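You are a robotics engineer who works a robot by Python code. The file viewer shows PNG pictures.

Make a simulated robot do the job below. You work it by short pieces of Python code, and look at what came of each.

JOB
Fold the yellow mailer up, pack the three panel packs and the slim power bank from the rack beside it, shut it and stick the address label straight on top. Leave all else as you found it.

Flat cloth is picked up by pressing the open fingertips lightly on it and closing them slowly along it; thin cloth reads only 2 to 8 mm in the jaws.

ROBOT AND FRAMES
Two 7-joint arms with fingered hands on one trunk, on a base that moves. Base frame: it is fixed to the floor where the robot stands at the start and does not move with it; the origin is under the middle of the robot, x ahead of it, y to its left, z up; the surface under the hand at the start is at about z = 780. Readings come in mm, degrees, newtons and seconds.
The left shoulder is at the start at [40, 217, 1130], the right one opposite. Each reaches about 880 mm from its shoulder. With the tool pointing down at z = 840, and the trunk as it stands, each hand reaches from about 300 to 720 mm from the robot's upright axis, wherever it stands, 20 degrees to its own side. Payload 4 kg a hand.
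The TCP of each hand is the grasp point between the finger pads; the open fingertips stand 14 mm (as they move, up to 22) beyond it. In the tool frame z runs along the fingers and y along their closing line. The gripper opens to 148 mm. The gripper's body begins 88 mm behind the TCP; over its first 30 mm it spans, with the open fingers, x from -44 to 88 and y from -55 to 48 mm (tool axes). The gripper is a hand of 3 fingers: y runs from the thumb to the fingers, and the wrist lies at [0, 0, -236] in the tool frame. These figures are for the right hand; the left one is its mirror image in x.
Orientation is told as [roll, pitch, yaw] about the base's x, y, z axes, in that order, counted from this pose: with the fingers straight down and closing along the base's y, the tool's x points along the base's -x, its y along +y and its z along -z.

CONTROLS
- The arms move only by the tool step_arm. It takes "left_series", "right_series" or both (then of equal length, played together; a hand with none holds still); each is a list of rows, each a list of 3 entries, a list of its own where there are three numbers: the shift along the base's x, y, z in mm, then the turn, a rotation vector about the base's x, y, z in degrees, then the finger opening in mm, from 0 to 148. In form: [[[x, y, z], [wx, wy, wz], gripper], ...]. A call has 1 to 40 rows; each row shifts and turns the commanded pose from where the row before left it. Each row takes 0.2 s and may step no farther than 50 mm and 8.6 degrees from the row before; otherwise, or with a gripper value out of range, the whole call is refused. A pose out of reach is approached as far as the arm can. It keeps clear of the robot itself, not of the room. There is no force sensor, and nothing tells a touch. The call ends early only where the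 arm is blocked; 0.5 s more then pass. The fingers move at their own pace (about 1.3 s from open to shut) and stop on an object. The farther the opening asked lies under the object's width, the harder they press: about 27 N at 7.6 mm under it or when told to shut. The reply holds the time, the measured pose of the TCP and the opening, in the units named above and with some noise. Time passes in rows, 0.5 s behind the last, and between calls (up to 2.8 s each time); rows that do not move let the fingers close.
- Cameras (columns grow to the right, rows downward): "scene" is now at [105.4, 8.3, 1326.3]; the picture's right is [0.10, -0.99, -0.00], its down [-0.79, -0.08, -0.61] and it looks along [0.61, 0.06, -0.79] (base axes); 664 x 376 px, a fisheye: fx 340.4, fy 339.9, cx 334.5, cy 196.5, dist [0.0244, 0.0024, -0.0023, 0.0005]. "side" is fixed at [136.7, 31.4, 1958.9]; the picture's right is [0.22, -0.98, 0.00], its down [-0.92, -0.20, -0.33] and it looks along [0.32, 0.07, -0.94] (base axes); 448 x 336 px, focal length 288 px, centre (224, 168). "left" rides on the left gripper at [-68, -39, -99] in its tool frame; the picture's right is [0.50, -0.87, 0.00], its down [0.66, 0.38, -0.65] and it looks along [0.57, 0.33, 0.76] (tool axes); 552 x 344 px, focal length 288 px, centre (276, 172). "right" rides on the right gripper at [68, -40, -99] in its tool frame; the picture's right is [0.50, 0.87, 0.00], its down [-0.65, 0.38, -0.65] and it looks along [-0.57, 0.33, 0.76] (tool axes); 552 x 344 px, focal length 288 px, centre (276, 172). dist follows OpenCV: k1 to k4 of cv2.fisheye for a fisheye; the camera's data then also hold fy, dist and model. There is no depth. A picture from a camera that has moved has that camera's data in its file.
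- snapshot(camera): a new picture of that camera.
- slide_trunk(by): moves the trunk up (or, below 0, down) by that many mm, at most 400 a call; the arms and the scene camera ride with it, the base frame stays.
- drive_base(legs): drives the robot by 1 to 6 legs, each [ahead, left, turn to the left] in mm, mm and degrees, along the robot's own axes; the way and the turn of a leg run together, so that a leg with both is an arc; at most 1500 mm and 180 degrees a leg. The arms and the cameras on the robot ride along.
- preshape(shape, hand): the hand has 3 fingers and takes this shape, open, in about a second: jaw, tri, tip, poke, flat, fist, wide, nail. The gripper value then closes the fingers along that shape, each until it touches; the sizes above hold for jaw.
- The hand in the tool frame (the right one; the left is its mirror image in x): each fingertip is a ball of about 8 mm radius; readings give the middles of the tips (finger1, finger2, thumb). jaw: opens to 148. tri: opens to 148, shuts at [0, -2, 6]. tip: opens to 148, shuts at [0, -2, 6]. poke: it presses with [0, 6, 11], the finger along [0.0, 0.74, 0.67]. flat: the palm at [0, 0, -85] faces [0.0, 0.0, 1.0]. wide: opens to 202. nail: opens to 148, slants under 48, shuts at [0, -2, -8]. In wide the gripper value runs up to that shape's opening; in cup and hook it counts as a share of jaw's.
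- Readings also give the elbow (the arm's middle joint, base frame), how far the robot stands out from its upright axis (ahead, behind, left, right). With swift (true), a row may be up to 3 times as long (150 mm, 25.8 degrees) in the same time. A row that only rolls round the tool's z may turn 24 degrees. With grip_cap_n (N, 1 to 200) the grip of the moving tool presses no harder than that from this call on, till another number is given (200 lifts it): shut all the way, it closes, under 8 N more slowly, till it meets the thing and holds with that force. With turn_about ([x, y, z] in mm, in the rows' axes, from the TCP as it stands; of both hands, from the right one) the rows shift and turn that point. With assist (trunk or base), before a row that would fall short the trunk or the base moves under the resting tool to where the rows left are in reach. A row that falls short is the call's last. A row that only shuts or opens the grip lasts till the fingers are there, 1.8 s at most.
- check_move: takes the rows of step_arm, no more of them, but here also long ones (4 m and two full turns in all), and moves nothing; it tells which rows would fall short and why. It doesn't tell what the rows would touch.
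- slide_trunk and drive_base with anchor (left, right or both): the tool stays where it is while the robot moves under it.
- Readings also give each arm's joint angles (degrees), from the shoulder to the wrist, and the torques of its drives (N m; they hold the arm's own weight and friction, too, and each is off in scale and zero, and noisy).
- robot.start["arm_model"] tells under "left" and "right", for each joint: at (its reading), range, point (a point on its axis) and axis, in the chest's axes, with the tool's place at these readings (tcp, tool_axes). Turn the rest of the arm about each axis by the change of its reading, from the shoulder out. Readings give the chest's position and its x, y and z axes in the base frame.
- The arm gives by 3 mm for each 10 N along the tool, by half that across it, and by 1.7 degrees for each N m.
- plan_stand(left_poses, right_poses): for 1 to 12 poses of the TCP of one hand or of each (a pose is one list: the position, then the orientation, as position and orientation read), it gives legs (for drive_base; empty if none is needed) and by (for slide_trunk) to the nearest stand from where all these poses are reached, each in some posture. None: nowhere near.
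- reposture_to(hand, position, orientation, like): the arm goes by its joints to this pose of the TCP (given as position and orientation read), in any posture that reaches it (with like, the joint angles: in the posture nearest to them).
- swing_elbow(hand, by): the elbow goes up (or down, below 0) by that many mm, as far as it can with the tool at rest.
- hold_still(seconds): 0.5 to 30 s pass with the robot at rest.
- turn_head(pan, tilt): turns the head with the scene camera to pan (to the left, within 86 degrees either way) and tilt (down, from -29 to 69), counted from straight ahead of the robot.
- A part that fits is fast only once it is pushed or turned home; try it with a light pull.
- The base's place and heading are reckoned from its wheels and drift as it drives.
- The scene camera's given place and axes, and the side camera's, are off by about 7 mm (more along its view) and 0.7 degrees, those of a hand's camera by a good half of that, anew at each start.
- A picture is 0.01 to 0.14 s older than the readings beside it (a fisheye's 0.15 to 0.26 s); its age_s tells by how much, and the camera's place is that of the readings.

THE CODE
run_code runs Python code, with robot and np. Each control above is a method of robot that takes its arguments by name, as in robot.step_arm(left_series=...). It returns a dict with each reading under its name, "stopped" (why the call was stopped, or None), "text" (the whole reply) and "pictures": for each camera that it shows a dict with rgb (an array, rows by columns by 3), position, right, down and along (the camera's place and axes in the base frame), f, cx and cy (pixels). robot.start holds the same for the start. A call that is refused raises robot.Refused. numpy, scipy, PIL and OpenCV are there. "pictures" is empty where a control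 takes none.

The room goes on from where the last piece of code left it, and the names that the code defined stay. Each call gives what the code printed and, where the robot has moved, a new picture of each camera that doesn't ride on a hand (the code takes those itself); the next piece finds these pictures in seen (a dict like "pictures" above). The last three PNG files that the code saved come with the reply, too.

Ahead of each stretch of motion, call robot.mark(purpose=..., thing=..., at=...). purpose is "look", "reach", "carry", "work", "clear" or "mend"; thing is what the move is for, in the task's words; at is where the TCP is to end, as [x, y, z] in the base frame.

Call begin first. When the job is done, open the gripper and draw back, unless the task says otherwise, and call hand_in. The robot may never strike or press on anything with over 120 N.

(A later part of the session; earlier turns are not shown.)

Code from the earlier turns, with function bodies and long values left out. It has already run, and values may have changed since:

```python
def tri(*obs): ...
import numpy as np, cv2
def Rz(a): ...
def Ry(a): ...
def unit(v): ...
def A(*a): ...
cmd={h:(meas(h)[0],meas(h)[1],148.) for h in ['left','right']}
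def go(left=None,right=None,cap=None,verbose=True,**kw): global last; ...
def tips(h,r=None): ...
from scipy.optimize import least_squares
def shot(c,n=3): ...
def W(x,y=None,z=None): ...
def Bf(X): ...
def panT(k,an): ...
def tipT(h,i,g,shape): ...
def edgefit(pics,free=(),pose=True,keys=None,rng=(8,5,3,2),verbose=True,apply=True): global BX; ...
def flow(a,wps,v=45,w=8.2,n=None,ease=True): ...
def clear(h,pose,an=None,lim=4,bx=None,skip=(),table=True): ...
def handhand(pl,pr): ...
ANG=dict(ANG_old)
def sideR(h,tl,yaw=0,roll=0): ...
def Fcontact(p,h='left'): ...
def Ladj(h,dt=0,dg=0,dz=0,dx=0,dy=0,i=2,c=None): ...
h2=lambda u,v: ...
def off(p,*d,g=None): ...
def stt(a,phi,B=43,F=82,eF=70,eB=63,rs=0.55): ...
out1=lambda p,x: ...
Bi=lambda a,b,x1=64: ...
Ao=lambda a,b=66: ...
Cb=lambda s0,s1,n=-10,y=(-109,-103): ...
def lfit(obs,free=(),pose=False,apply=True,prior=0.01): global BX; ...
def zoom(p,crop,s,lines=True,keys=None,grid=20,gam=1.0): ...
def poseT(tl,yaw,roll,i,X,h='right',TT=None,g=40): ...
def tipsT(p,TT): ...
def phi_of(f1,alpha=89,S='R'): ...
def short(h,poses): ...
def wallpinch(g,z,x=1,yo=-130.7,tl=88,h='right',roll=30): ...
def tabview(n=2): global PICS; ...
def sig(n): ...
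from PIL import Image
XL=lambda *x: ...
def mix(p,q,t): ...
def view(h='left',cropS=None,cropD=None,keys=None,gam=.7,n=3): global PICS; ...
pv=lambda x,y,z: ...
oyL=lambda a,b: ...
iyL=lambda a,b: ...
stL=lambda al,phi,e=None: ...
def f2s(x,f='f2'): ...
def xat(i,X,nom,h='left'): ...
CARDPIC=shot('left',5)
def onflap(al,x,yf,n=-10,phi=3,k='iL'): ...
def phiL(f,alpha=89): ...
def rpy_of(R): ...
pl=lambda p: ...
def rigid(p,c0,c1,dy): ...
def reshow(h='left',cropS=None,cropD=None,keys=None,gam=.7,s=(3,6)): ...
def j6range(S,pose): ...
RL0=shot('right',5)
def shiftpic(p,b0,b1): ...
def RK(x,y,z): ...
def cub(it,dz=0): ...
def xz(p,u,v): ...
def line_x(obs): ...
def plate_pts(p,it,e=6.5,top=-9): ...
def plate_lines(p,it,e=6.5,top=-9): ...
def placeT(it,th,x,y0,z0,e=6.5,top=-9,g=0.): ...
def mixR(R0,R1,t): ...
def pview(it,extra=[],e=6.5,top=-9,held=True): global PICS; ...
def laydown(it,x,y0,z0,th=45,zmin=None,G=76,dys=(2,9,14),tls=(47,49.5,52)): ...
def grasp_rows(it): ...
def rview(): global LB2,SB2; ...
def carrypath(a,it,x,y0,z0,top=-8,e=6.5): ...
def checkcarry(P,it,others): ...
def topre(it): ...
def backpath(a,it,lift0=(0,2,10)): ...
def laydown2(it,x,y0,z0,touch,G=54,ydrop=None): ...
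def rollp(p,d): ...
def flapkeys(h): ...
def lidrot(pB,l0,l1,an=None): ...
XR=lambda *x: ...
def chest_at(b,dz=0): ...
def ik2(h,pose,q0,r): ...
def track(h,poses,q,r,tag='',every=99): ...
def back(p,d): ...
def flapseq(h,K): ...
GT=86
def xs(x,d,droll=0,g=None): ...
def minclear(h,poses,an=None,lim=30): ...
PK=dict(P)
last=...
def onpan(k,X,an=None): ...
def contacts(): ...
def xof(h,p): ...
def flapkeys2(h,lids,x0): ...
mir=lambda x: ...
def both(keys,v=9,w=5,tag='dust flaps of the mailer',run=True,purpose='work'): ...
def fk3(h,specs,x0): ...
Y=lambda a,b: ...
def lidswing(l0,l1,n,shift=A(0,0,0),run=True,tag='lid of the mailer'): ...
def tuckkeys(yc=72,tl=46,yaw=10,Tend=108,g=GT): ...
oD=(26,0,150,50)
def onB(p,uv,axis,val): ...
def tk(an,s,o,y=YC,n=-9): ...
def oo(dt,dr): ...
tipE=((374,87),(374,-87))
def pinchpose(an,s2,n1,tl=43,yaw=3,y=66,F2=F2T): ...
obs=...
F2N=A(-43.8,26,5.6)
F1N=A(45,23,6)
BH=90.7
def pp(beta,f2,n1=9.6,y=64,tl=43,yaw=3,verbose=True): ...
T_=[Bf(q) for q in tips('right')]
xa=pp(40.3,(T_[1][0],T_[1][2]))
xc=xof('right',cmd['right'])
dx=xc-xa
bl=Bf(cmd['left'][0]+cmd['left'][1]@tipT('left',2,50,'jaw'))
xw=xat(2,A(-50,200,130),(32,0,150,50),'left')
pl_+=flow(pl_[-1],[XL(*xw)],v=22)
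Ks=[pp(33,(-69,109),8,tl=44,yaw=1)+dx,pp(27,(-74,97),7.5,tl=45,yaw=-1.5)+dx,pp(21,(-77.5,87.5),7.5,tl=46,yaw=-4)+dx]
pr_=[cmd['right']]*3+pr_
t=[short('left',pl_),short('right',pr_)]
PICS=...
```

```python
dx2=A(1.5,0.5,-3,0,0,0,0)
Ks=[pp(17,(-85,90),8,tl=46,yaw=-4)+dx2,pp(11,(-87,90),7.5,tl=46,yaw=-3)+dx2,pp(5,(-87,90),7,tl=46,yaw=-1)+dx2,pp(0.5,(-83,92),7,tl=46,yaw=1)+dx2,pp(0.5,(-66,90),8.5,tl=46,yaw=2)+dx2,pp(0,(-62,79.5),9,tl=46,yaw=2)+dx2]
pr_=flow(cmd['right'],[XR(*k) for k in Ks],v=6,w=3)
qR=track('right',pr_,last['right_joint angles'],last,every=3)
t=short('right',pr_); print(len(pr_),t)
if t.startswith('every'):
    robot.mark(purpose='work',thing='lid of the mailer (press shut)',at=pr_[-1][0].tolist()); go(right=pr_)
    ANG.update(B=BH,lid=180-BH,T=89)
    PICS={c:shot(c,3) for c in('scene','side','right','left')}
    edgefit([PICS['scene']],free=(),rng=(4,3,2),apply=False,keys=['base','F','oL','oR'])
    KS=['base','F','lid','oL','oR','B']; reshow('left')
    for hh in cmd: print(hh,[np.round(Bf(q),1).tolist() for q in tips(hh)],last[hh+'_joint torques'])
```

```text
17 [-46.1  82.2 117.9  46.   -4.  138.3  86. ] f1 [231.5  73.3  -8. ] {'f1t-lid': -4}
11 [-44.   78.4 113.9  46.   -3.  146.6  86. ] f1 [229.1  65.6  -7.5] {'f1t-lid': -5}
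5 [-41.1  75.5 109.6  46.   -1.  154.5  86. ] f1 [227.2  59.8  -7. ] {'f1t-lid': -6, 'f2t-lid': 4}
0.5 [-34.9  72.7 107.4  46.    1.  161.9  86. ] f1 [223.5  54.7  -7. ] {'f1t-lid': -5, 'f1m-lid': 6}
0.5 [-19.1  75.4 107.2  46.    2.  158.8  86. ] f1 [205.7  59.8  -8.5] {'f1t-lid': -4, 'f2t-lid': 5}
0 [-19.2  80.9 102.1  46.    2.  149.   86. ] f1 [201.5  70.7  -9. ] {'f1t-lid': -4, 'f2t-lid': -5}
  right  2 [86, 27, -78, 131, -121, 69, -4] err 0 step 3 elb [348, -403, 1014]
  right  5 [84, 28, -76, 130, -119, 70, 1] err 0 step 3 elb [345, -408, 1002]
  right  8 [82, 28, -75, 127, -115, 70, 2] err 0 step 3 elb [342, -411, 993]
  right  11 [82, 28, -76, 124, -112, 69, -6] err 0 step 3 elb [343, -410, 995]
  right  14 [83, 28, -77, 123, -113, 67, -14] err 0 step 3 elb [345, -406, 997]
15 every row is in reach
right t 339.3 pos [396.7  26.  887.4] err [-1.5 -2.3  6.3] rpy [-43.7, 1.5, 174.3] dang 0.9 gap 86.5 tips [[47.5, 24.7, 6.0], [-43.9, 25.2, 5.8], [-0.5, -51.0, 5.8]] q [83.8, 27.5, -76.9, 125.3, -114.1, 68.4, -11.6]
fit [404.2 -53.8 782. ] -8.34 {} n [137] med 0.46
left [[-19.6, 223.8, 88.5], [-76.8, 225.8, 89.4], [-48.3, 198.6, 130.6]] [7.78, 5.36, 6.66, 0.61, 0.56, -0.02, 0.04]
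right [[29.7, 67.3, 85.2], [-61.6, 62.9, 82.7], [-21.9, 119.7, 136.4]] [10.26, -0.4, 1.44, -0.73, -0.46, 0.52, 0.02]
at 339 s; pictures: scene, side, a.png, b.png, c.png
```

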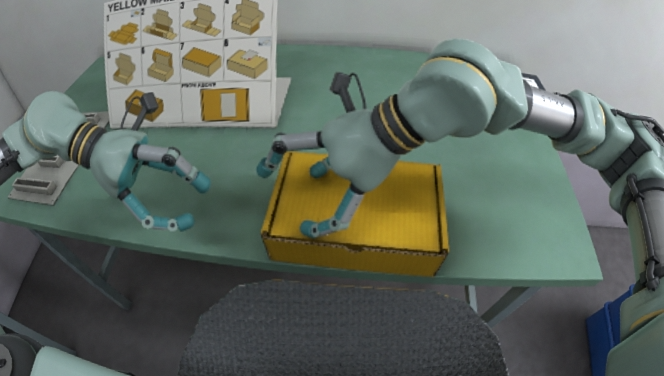

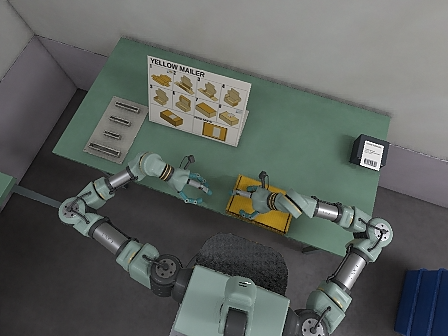

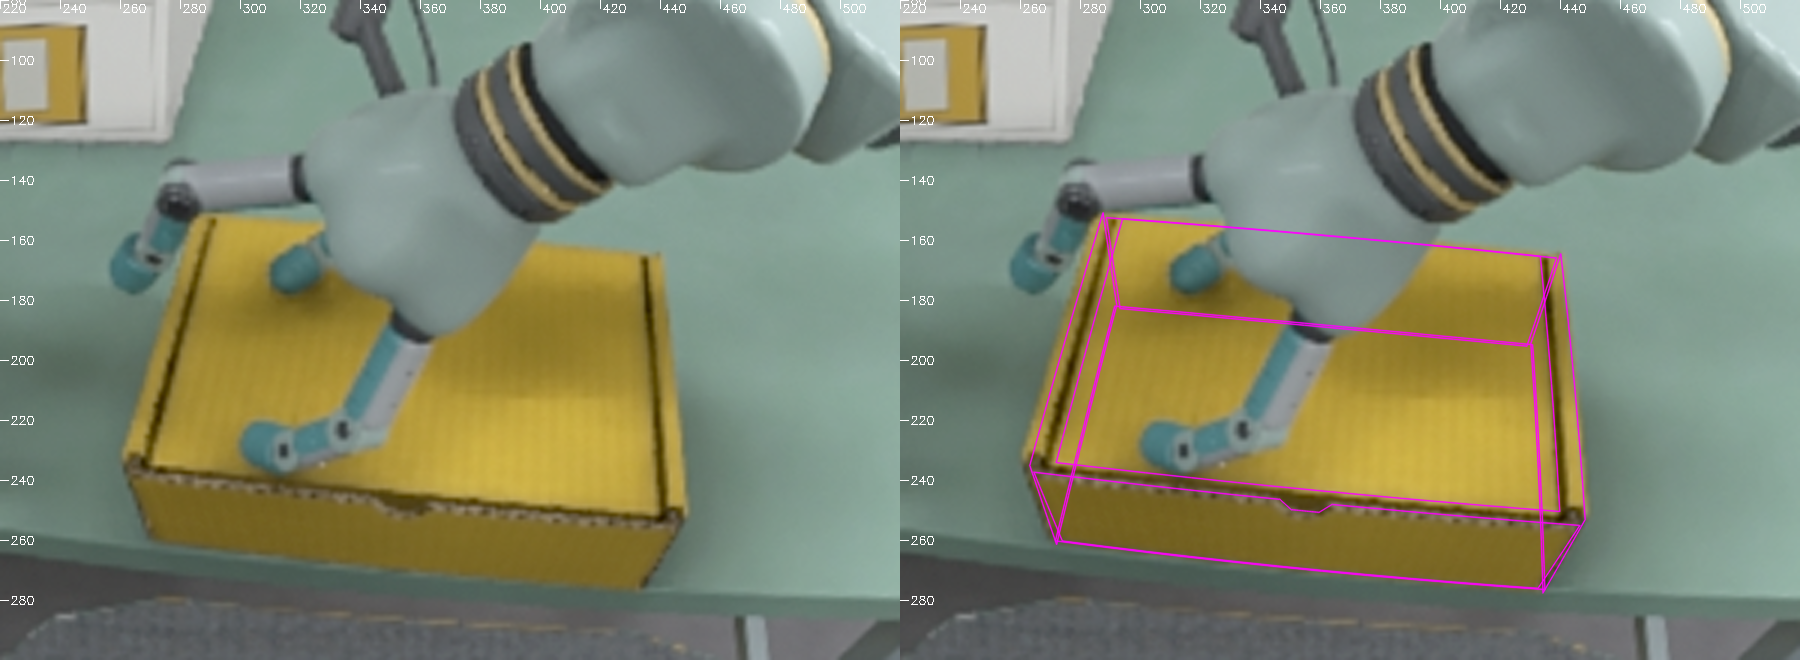

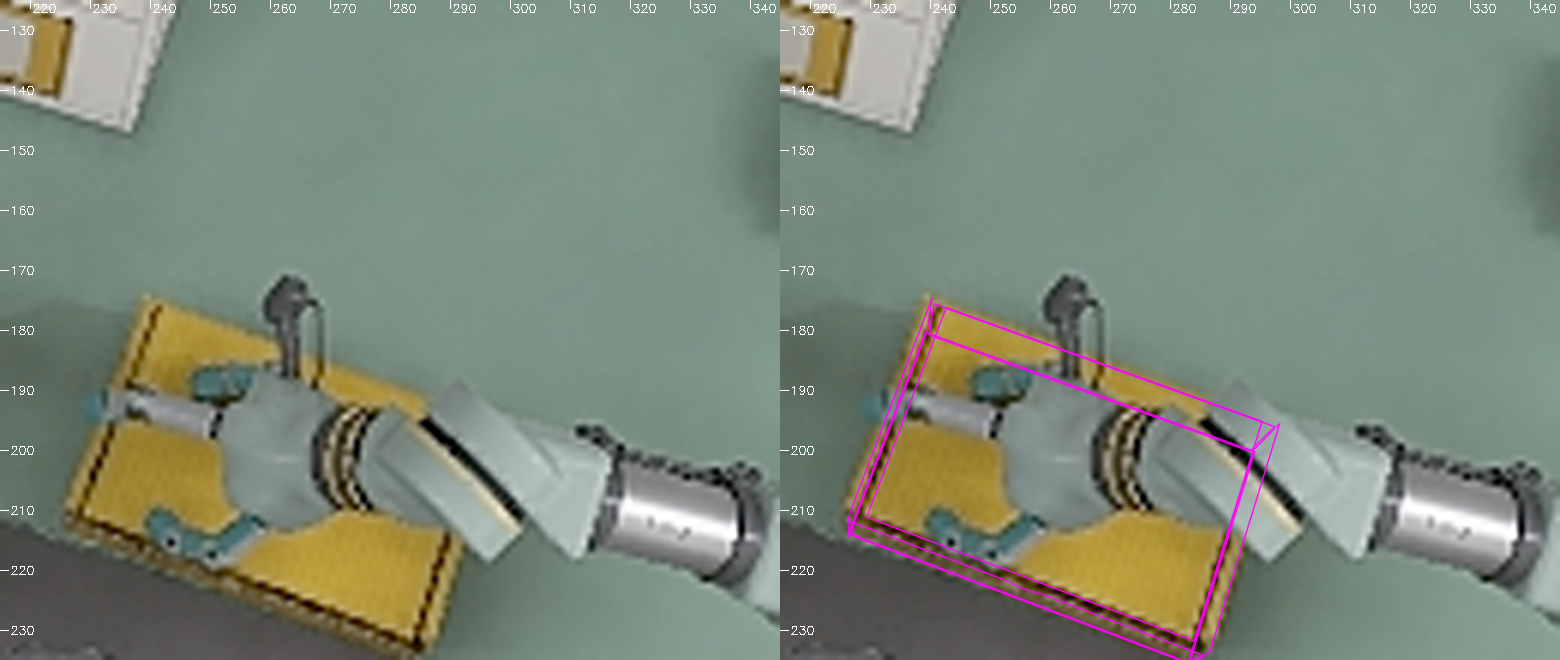

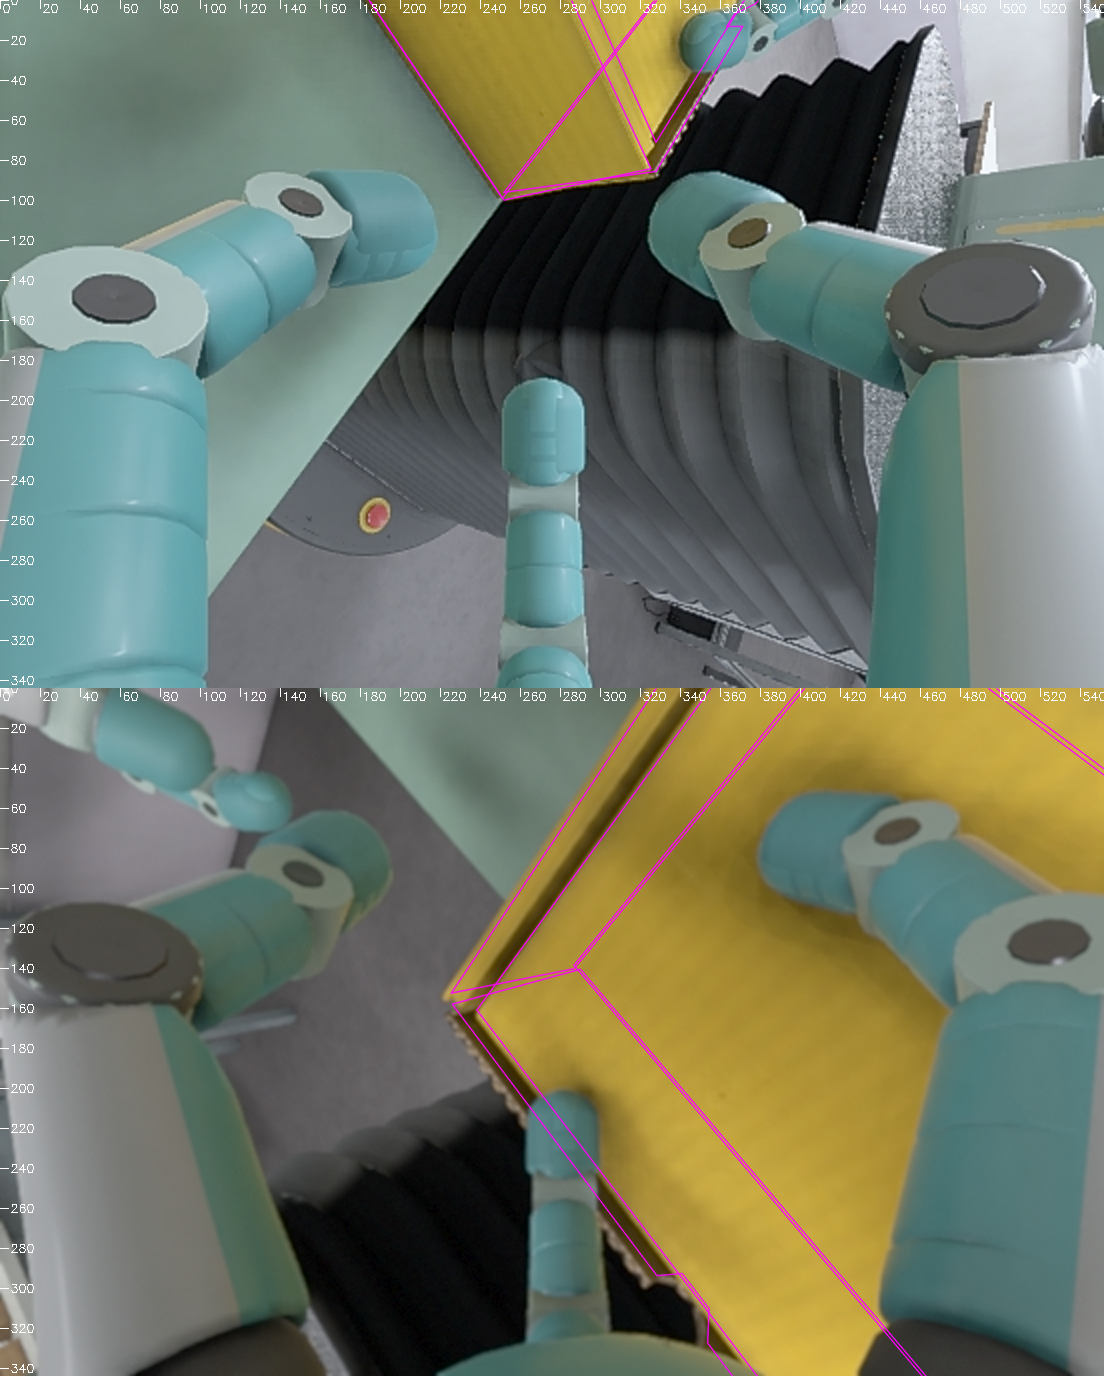

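```python
c0=cmd['right']
robot.mark(purpose='work',thing='lid of the mailer (press home)',at=off(c0,0,0,-3)[0].tolist()); go(right=[off(c0,0,0,-3)])
print([np.round(Bf(q),1).tolist() for q in tips('right')],last['right_joint torques'])
up=[off(c0,0,0,z) for z in (0,3,6,10,16,26)]
robot.mark(purpose='clear',thing='lid of the mailer',at=up[-1][0].tolist()); go(right=up)
PICS={c:shot(c,3) for c in('scene','side','right','left')}
reshow('left')
print([np.round(Bf(q),1).tolist() for q in tips('right')],last['right_joint torques'])
```

```text
right t 340.1 pos [396.5  26.2 885.4] err [-1.7 -2.1  7.3] rpy [-43.7, 2.0, 174.3] dang 1.4 gap 85.9 tips [[45.2, 24.8, 5.2], [-44.2, 23.9, 6.0], [-0.5, -51.0, 5.8]] q [83.8, 27.6, -77.0, 125.3, -114.5, 68.3, -11.6]
[[27.4, 66.7, 84.1], [-61.9, 64.1, 81.0], [-22.4, 119.9, 134.4]] [8.19, -0.69, -0.41, -1.19, 0.19, 0.89, -0.01]
right t 342.7 pos [396.9  26.8 907.6] err [-1.3 -1.5  0.5] rpy [-43.9, 0.5, 174.5] dang 0.2 gap 85.7 tips [[44.5, 25.6, 5.7], [-43.8, 25.7, 6.2], [-0.5, -51.0, 5.8]] q [85.8, 27.3, -74.9, 124.3, -110.4, 69.8, -12.4]
[[26.5, 67.3, 104.1], [-61.7, 63.5, 102.9], [-21.5, 120.4, 156.8]] [13.76, 1.37, 6.63, 0.34, -0.25, -0.54, -0.07]
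at 343 s; pictures: scene, side, a.png, b.png, c.png
```

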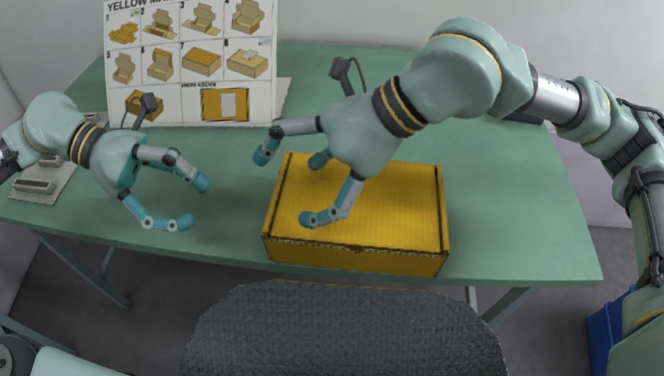

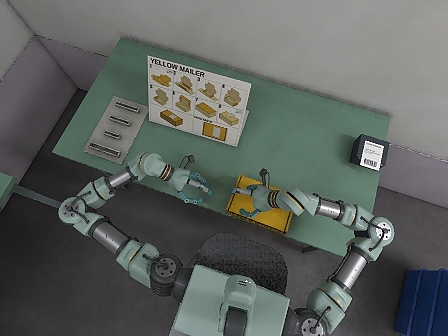

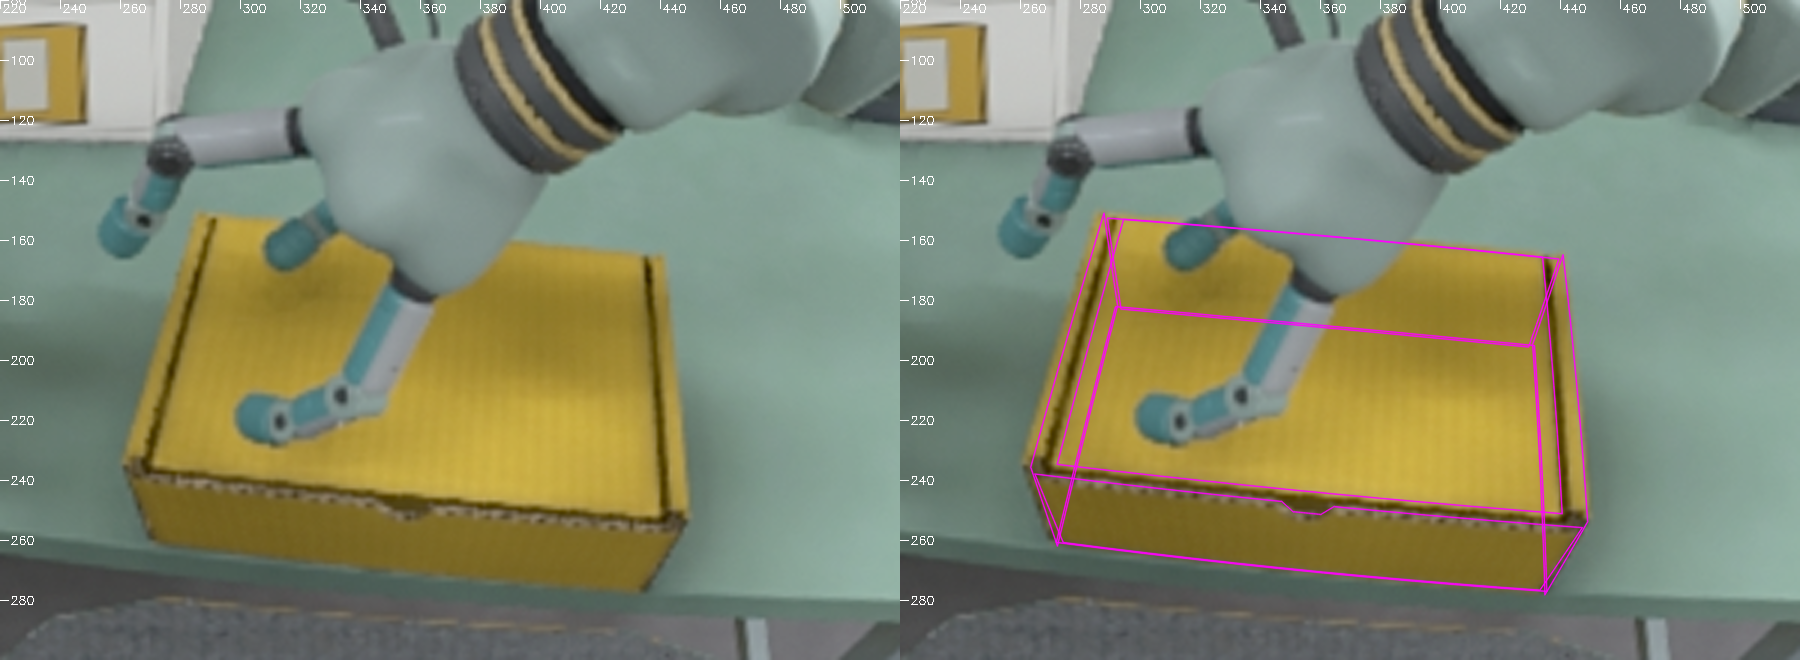

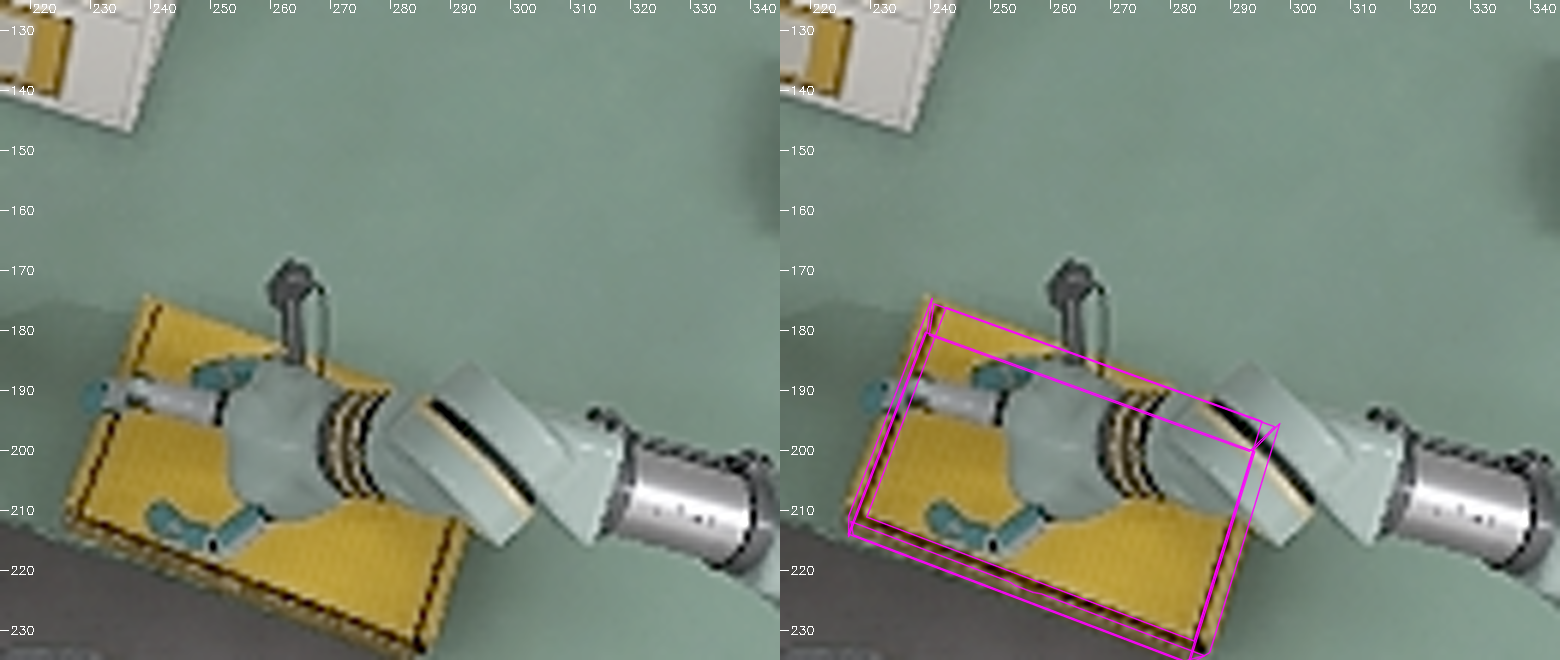

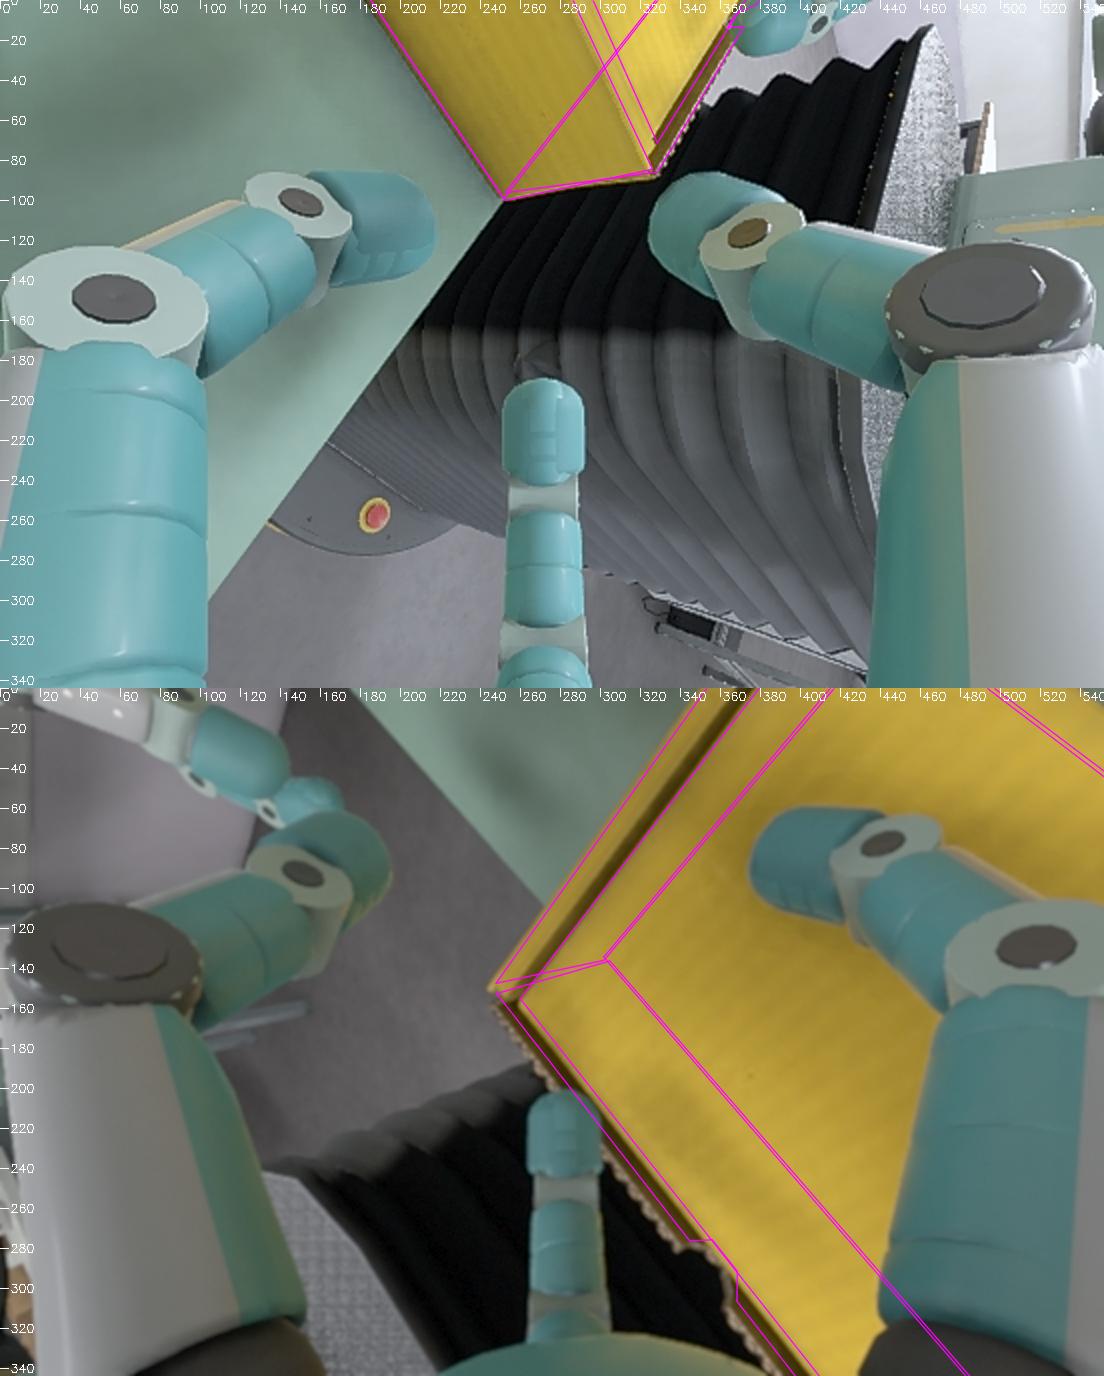

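```python
PSH=dict(PICS)
Image.fromarray(np.hstack([zoom(PSH['scene'],(180,35,285,130),8,False,gam=1,grid=10),zoom(CARDPIC,None,1,False,grid=0)[:760] if False else zoom(PK['side'],(340,125,400,177),14,False,gam=1,grid=5)[:760].repeat(1,0) if False else np.zeros((760,1,3),np.uint8)])).save('a.png')
Image.fromarray(zoom(CARDPIC,None,2,False,grid=20)).save('b.png')
Image.fromarray(zoom(RL0,None,2,False,grid=20)).save('c.png')
print(CARDPIC['cam'],RL0['cam'],RL0['position'])
```

```text
left right [ 333.46835537 -298.10644006 1019.62149764]
at 343 s; pictures: a.png, b.png, c.png
```

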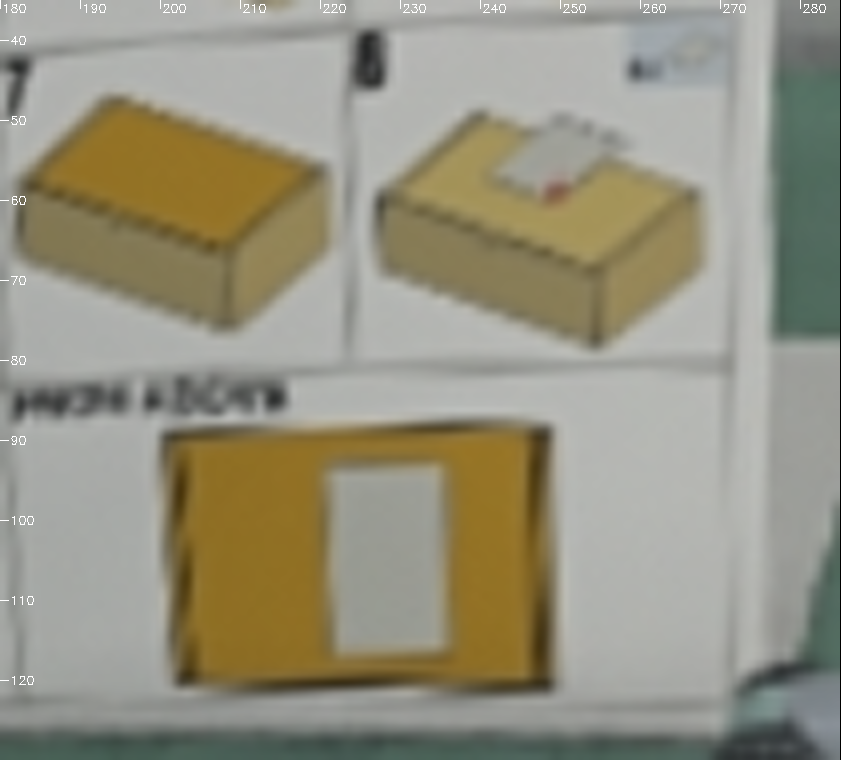

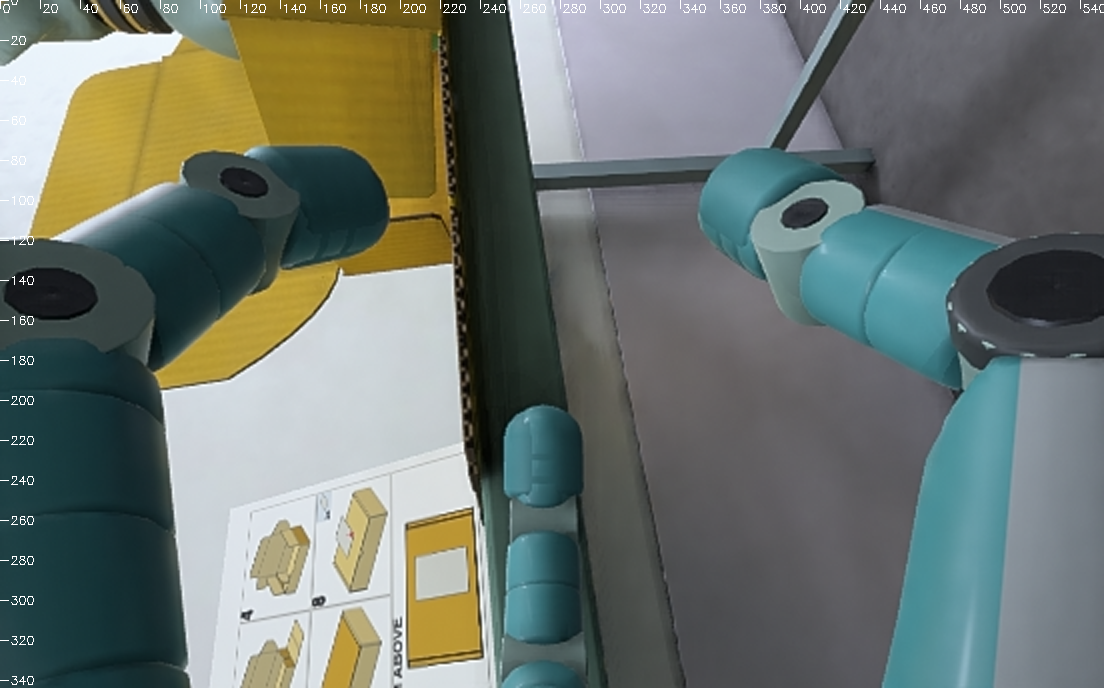

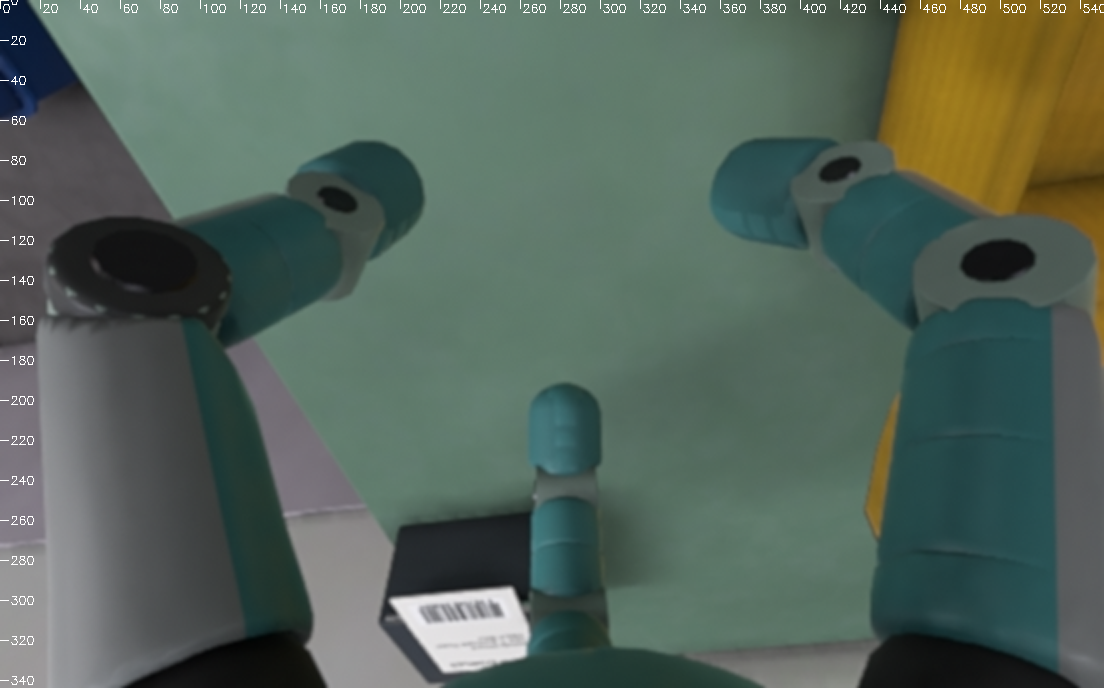

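```python
Image.fromarray(zoom(RL0,(180,250,280,344),10,False,gam=.7,grid=10)).save('a.png')
Image.fromarray(zoom(PK['side'],(345,130,395,175),20,False,gam=.7,grid=5)).save('b.png')
Image.fromarray(zoom(CARDPIC,(195,245,250,344),10,False,gam=1,grid=10)).save('c.png')
```

```text
at 343 s; pictures: a.png, b.png, c.png
```

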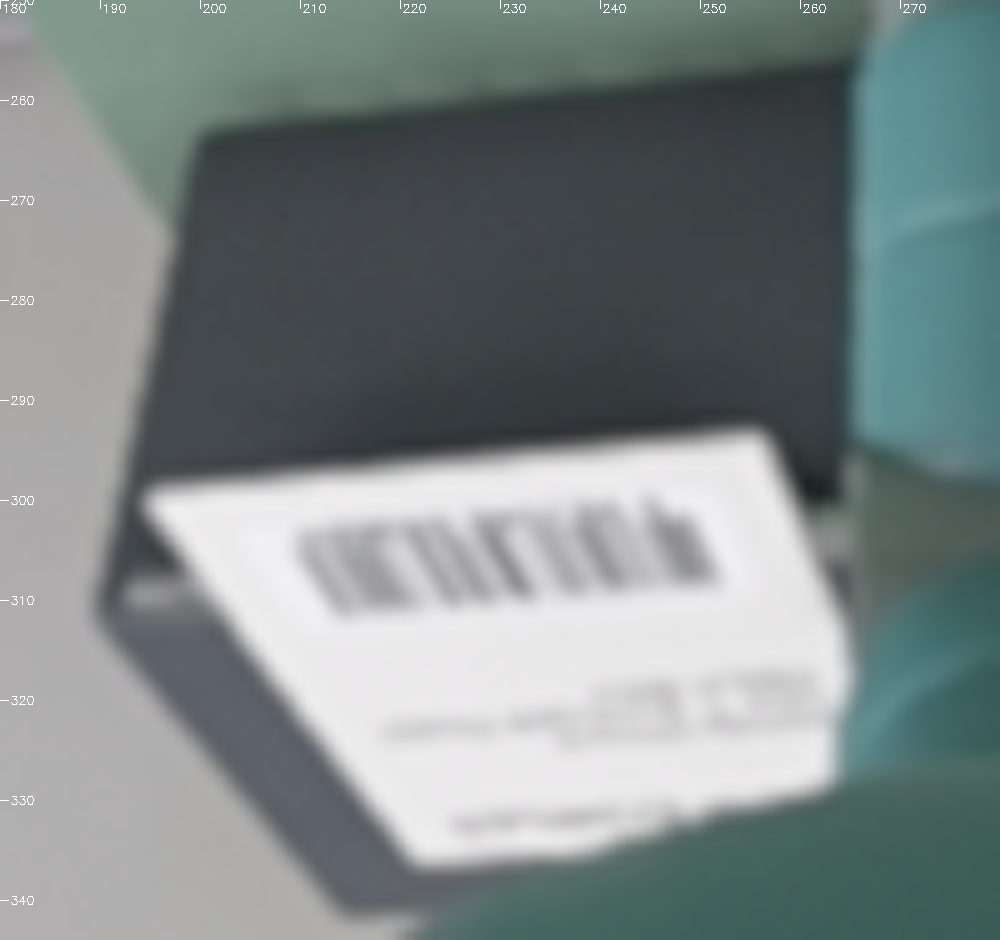

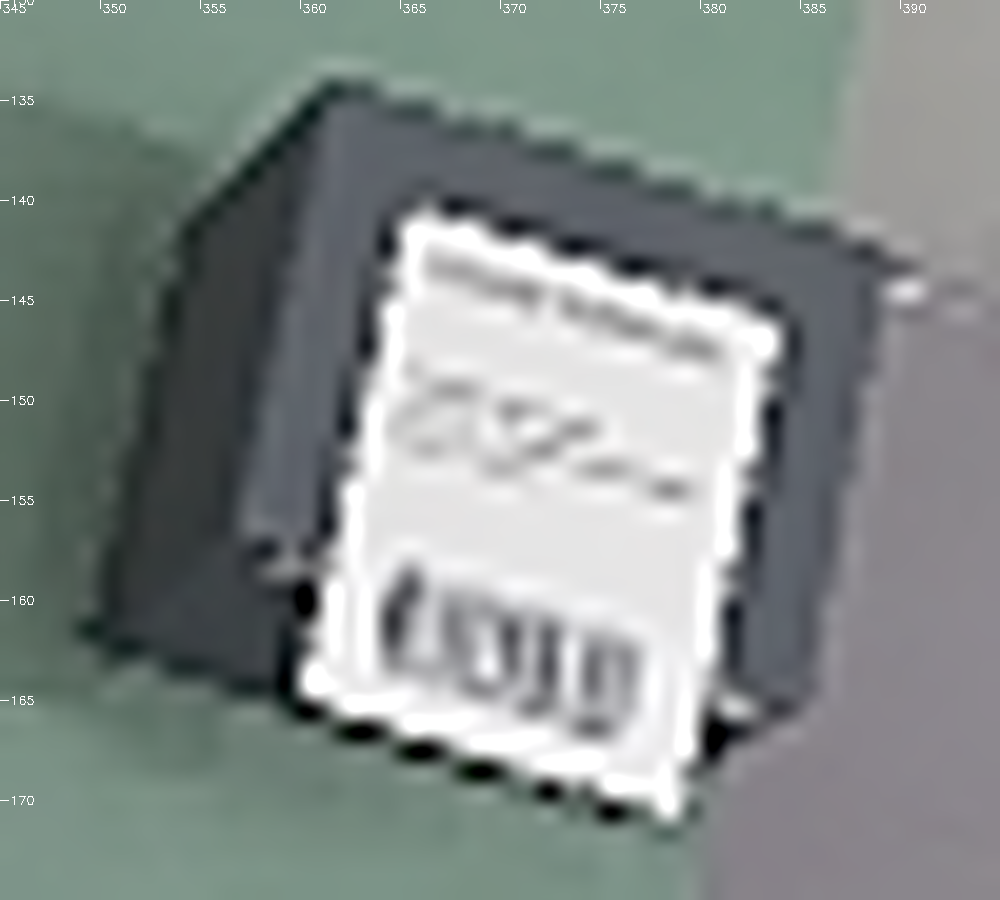

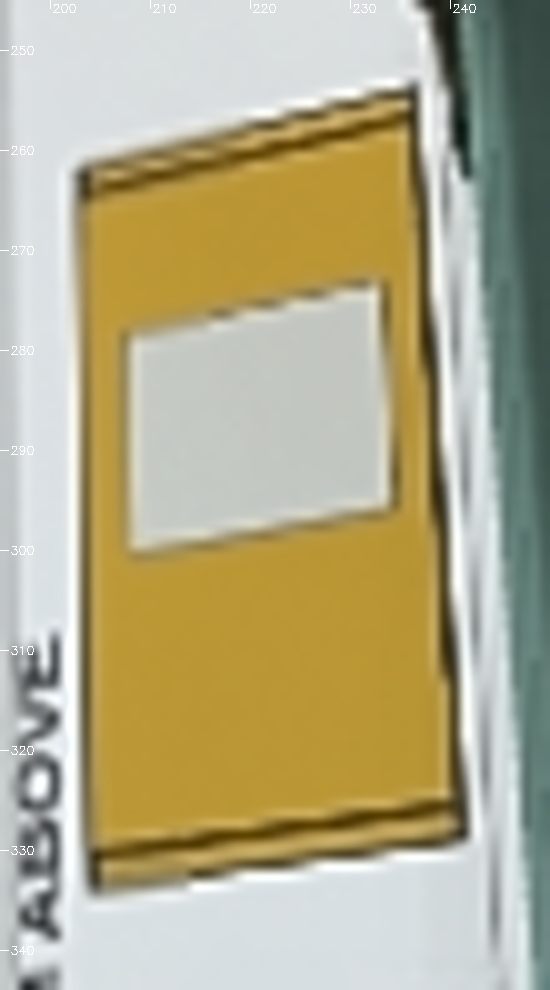

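```python
S_,D_=PK['scene'],PK['side']
LC={}
for nm,obs in (('BL',[(S_,505.2,73.3),(D_,365.2,140.3)]),('BR',[(S_,534.3,78.3),(D_,384.2,145.9),(RL0,221.3,337)]),('FR',[(S_,550.3,108.3),(D_,378.8,171.3),(RL0,193.7,298.7)]),('FL',[(S_,519.3,103.3),(D_,359.9,165),(RL0,256.6,292.4)]),
  ('pBL',[(S_,494.7,67.3),(D_,361.3,133.8)]),('pBR',[(S_,537,75),(D_,389.7,142.7),(RL0,214,342)]),('pFR',[(S_,552.3,101),(D_,385.4,165.6),(RL0,189.3,311.7)]),('pFL',[(S_,506.5,93),(D_,356.9,156.8)]),('bFL',[(S_,497.5,118.7),(D_,349.3,161.9)]),('bFR',[(S_,540.5,124.7),(RL0,199.7,263)])):
    X,r=tri(*obs); LC[nm]=X; print(nm,X.round(1),[x.tolist() for x in r])
for a,b in (('FL','BL'),('FR','BR'),('FR','FL'),('BR','BL'),('pFR','pFL'),('pFR','pBR')):
    d=LC[b]-LC[a]; print(a,b,np.linalg.norm(d).round(1),np.degrees(np.arctan2(d[1],d[0])).round(1))
H=cv2.getPerspectiveTransform(np.float32([(204.3,334.2),(202.8,261.6),(236.6,253.7),(241.6,328.9)]),np.float32([(78.5,122.5),(78.5,-122.5),(-78.5,-122.5),(-78.5,122.5)]))
q=cv2.perspectiveTransform(np.float32([[(207.9,300.6),(207.5,278.2),(233.2,272.9),(234.7,296.1)]]),H)[0]; print(q.round(1),q.mean(0))
```

```text
BL [ 763.5 -426.4  853. ] [[-0.1, -0.0], [0.1, 0.0]]
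BR [ 754.  -505.6  854.3] [[0.2, -0.2], [0.4, 0.2], [1.4, -0.7]]
FR [ 636.9 -489.9  852.8] [[0.5, 0.1], [0.4, 0.1], [2.3, -0.6]]
FL [ 649.2 -414.4  850.1] [[0.4, -0.1], [0.3, 0.0], [1.3, -0.8]]
pBL [ 791.6 -409.8  850.7] [[-0.3, -0.1], [0.2, 0.1]]
pBR [ 775.9 -527.7  851.7] [[0.6, -0.0], [0.2, -0.0], [1.4, -0.7]]
pFR [ 668.3 -514.   851.8] [[0.6, -0.2], [0.1, 0.0], [1.2, -0.9]]
pFL [ 683.2 -397.6  850.2] [[0.6, 0.2], [-0.3, -0.2]]
bFL [ 687.3 -399.   775. ] [[-0.7, -0.2], [0.3, 0.3]]
bFR [ 683.4 -525.5  769. ] [[0.3, -0.5], [0.3, -0.9]]
FL BL 115.0 -6.0
FR BR 118.2 -7.6
FR FL 76.6 80.7
BR BL 79.7 83.2
pFR pFL 117.4 82.7
pFR pBR 108.4 -7.3
[[ 59.   17.3]
 [ 58.1 -59.1]
 [-58.4 -58.7]
 [-58.8  18.7]] [ -0.0249567 -20.444506 ]
at 343 s; pictures: none, as the robot has not moved
```

```python
BX={'o':A(404.2,-54.5,782),'yaw':-8.25}
def frontR(yaw,pitch,k,top=True):
    """right hand pointing ahead, pitched down; digit k (0 f1,1 f2,2 thumb) alone on top (or below)"""
    e=unit(tipT('right',k,0,'jaw')*A(1,1,0)); z=A(1,0,0); u=A(0,0,1.0 if top else -1.0)
    M=np.stack([e,np.cross(A(0,0,1),e),A(0,0,1)],1); Wm=np.stack([u,np.cross(z,u),z],1)
    return Rz(yaw)@Ry(pitch)@Wm@M.T
LYAW=-7.0; LF=A(643,-452,853)
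def gp(G,R,g=0): return (G-6.2*R[:,2],R,g)
for b in [(-150,-60,-6.6),(-170,-70,-6.6),(-160,-100,-6.6),(-190,-110,-6.6)]:
    r=chest_at(b); print('stand',b)
    for k,top in ((2,True),(0,True),(1,False)):
        pk=gp(LF+Rz(LYAW)@A(12,0,0),frontR(LYAW,8,k,top)); pl2=gp(W(A(-42,-20.4,108)),frontR(BX['yaw'],18,k,top))
        best=None
        for j7 in (-120,0,120):
            q,e,pts=ik2('right',pl2,A(85,35,-75,115,-50,-70,j7),r)
            if best is None or e<best[1]-0.5: best=(q,e,pts)
        q=best[0]; print('  k',k,top,'place',q.round(),round(best[1]),'elb',best[2][3].round())
        track('right',flow(pl2,[pk],v=25),q,r,'pick')
```

```text
stand (-150, -60, -6.6)
  k 2 True place [  23.  -20.  -46.  123.   -9. -113. -120.] 0 elb [  30. -152.  732.]
  right pick 19 [54, 23, -33, 60, 11, -29, -137] err 0 step 8 elb [141, -441, 851]
  k 0 True place [ 120.  -16. -130.  123.   84. -116. -109.] 0 elb [ 183. -193. 1190.]
  right pick 19 [96, 24, -145, 60, -6, -41, -136] err 0 step 8 elb [189, -451, 1046]
  k 1 False place [  32.  -13.  -54.  123.    5. -129. -160.] 0 elb [  77. -199.  745.]
  right pick 19 [61, 29, -54, 60, 3, -29, -170] err 0 step 8 elb [142, -471, 885]
stand (-170, -70, -6.6)
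  k 2 True place [  26.  -21.  -46.  118.   -9. -111. -118.] 0 elb [  24. -162.  740.]
  right pick 19 [58, 20, -36, 52, 8, -25, -135] err 0 step 9 elb [139, -435, 868]
  k 0 True place [ 113.  -11. -124.  118.   83. -122. -117.] 0 elb [ 186. -235. 1153.]
  right pick 19 [94, 20, -144, 52, -7, -36, -136] err 0 step 9 elb [180, -440, 1033]
  k 1 False place [  35.  -13.  -54.  118.    7. -126. -158.] 0 elb [  71. -211.  756.]
  right pick 19 [63, 25, -55, 52, 1, -25, -170] err 0 step 9 elb [140, -459, 894]
stand (-160, -100, -6.6)
  k 2 True place [  28.  -21.  -52.  115.   -7. -117. -109.] 0 elb [  45. -189.  748.]
  right pick 19 [57, 22, -42, 59, 3, -32, -122] err 0 step 7 elb [143, -470, 862]
  k 0 True place [ 115.  -17. -124.  115.   86. -120. -115.] 0 elb [ 183. -226. 1163.]
  right pick 19 [96, 19, -145, 59, 0, -43, -139] err 0 step 7 elb [191, -464, 1046]
  k 1 False place [  33.  -17.  -56.  115.    2. -126. -159.] 0 elb [  70. -212.  757.]
  right pick 19 [60, 24, -51, 59, 1, -32, -170] err 0 step 7 elb [144, -484, 878]
stand (-190, -110, -6.6)
  k 2 True place [  33.  -21.  -50.  108.   -5. -114. -107.] 0 elb [  36. -202.  762.]
  right pick 19 [63, 17, -45, 45, -2, -24, -119] err 0 step 9 elb [139, -452, 888]
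  k 0 True place [  60.   -7.  -75.  108.   45. -148. -170.] 0 elb [ 145. -294.  859.]
  right pick 19 [85, 20, -117, 45, -5, -31, -165] err 0 step 9 elb [161, -470, 988]
  k 1 False place [  38.  -17.  -55.  108.    4. -123. -156.] 0 elb [  62. -227.  773.]
  right pick 19 [65, 19, -56, 45, -4, -25, -166] err 0 step 9 elb [141, -462, 901]
at 343 s; pictures: none, as the robot has not moved
```

```python
Rp=frontR(LYAW,8,2); pk=gp(LF+Rz(LYAW)@A(12,0,0),Rp); pl2=gp(W(A(-42,-20.4,108)),frontR(BX['yaw'],18,2))
def leftpin(x,z=83,tl=55,yaw=-35,g=50): 
    return XL(*xat(1,A(x,-20.4,z),(tl,yaw,90,g),'left'))
for j3 in (-60,-90,-120):
    q,e,pts=ik2('right',pk,A(80,45,j3,100,0,-30,-90),last); print('pick here',q.round(),round(e),pts[3].round())
qpk,_,_=ik2('right',pk,A(80,45,-90,100,0,-30,-90),last)
for b in [(-190,60,-6.6),(-210,100,-6.6),(-200,20,-6.6),(-212,-83,10),(-200,-60,5)]:
    r=chest_at(b); print('stand',b)
    for j3 in (-70,-100):
        q,e,pts=ik2('right',pl2,A(85,25,j3,115,30,-80,-90),r); print('   place',q.round(),round(e),pts[3].round())
    q,e,pts=ik2('right',pk,A(80,25,-90,60,0,-30,-90),r); print('   pick',q.round(),round(e),pts[3].round())
    for x in (50,-50):
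        q,e,pts=ik2('left',leftpin(x),A(90,20,-80,70,-80,60,-100),r); print('   left',x,q.round(),round(e),pts[3].round())
print(handhand(leftpin(50),pl2),clear('right',pl2,lim=15),clear('left',leftpin(50),lim=15))
```

```text
pick here [ 54.  60. -66. 101.  -0. -45. -80.] 0 [ 168. -547.  920.]
pick here [ 65.  62. -82. 101.  -4. -47. -69.] 0 [ 177. -552.  951.]
pick here [ 76.  62. -98. 101.  -6. -50. -58.] 0 [ 188. -553.  981.]
stand (-190, 60, -6.6)
   place [  47.   14.  -56.  129.   35. -133.  -78.] 0 [  92. -259.  801.]
   place [  55.   18.  -65.  129.   42. -136.  -65.] 0 [ 110. -284.  838.]
   pick [  75.   21.  -73.   11.   -0.   12. -111.] 18 [ 152. -305.  952.]
   left 50 [ 98.   7. -96.  61. -96.  64. -82.] 0 [ 235.  243. 1079.]
   left -50 [  98.   16.  -92.   92. -113.   67.  -55.] 0 [ 234.  303. 1080.]
stand (-210, 100, -6.6)
   place [  56.   25.  -63.  128.   39. -124.  -71.] 0 [  78. -285.  851.]
   place [  68.   29.  -78.  128.   46. -125.  -55.] 0 [  97. -309.  916.]
   pick [  76.   23.  -72.   11.   -8.   12. -105.] 51 [ 128. -276.  957.]
   left 50 [ 97.  -4. -95.  42. -92.  67. -92.] 0 [ 205.  217. 1071.]
   left -50 [  99.    9.  -94.   81. -109.   64.  -59.] 0 [ 215.  298. 1085.]
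stand (-200, 20, -6.6)
   place [  47.    7.  -57.  124.   30. -132.  -79.] 0 [  91. -255.  797.]
   place [  53.   11.  -63.  124.   37. -136.  -69.] 0 [ 106. -275.  823.]
   pick [  75.   18.  -69.   11.   -0.    8. -114.] 13 [ 150. -325.  951.]
   left 50 [ 98.  12. -95.  64. -95.  65. -85.] 0 [ 226.  236. 1078.]
   left -50 [  98.   22.  -92.   95. -112.   66.  -59.] 0 [ 219.  299. 1078.]
stand (-212, -83, 10)
   place [  40.    0.  -47.  121.   16. -139.  -85.] 0 [ 106. -228.  763.]
   place [  41.    2.  -48.  121.   21. -142.  -81.] 0 [ 115. -235.  770.]
   pick [ 69.  49. -79.  61.  -4. -33. -74.] 0 [ 154. -499.  944.]
   left 50 [  96.   -4.  -92.   40.  -87.   74. -114.] 0 [ 153.  146. 1066.]
   left -50 [ 98.  13. -94.  83. -96.  64. -83.] 0 [ 132.  254. 1082.]
stand (-200, -60, 5)
   place [  40.   -0.  -49.  123.   18. -138.  -85.] 0 [ 104. -228.  764.]
   place [  42.    1.  -51.  123.   23. -141.  -80.] 0 [ 113. -236.  771.]
   pick [ 70.  44. -78.  56.  -6. -28. -76.] 0 [ 148. -479.  940.]
   left 50 [  97.    5.  -94.   55.  -89.   69. -101.] 0 [ 182.  191. 1072.]
   left -50 [  98.   18.  -93.   90. -101.   64.  -73.] 0 [ 163.  274. 1082.]
('f2p', 'tht', 53) {'f1m-lid': 15, 'f2m-lid': 15} {'f2t-lid': -1, 'f2m-lid': 6}
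at 343 s; pictures: none, as the robot has not moved
```

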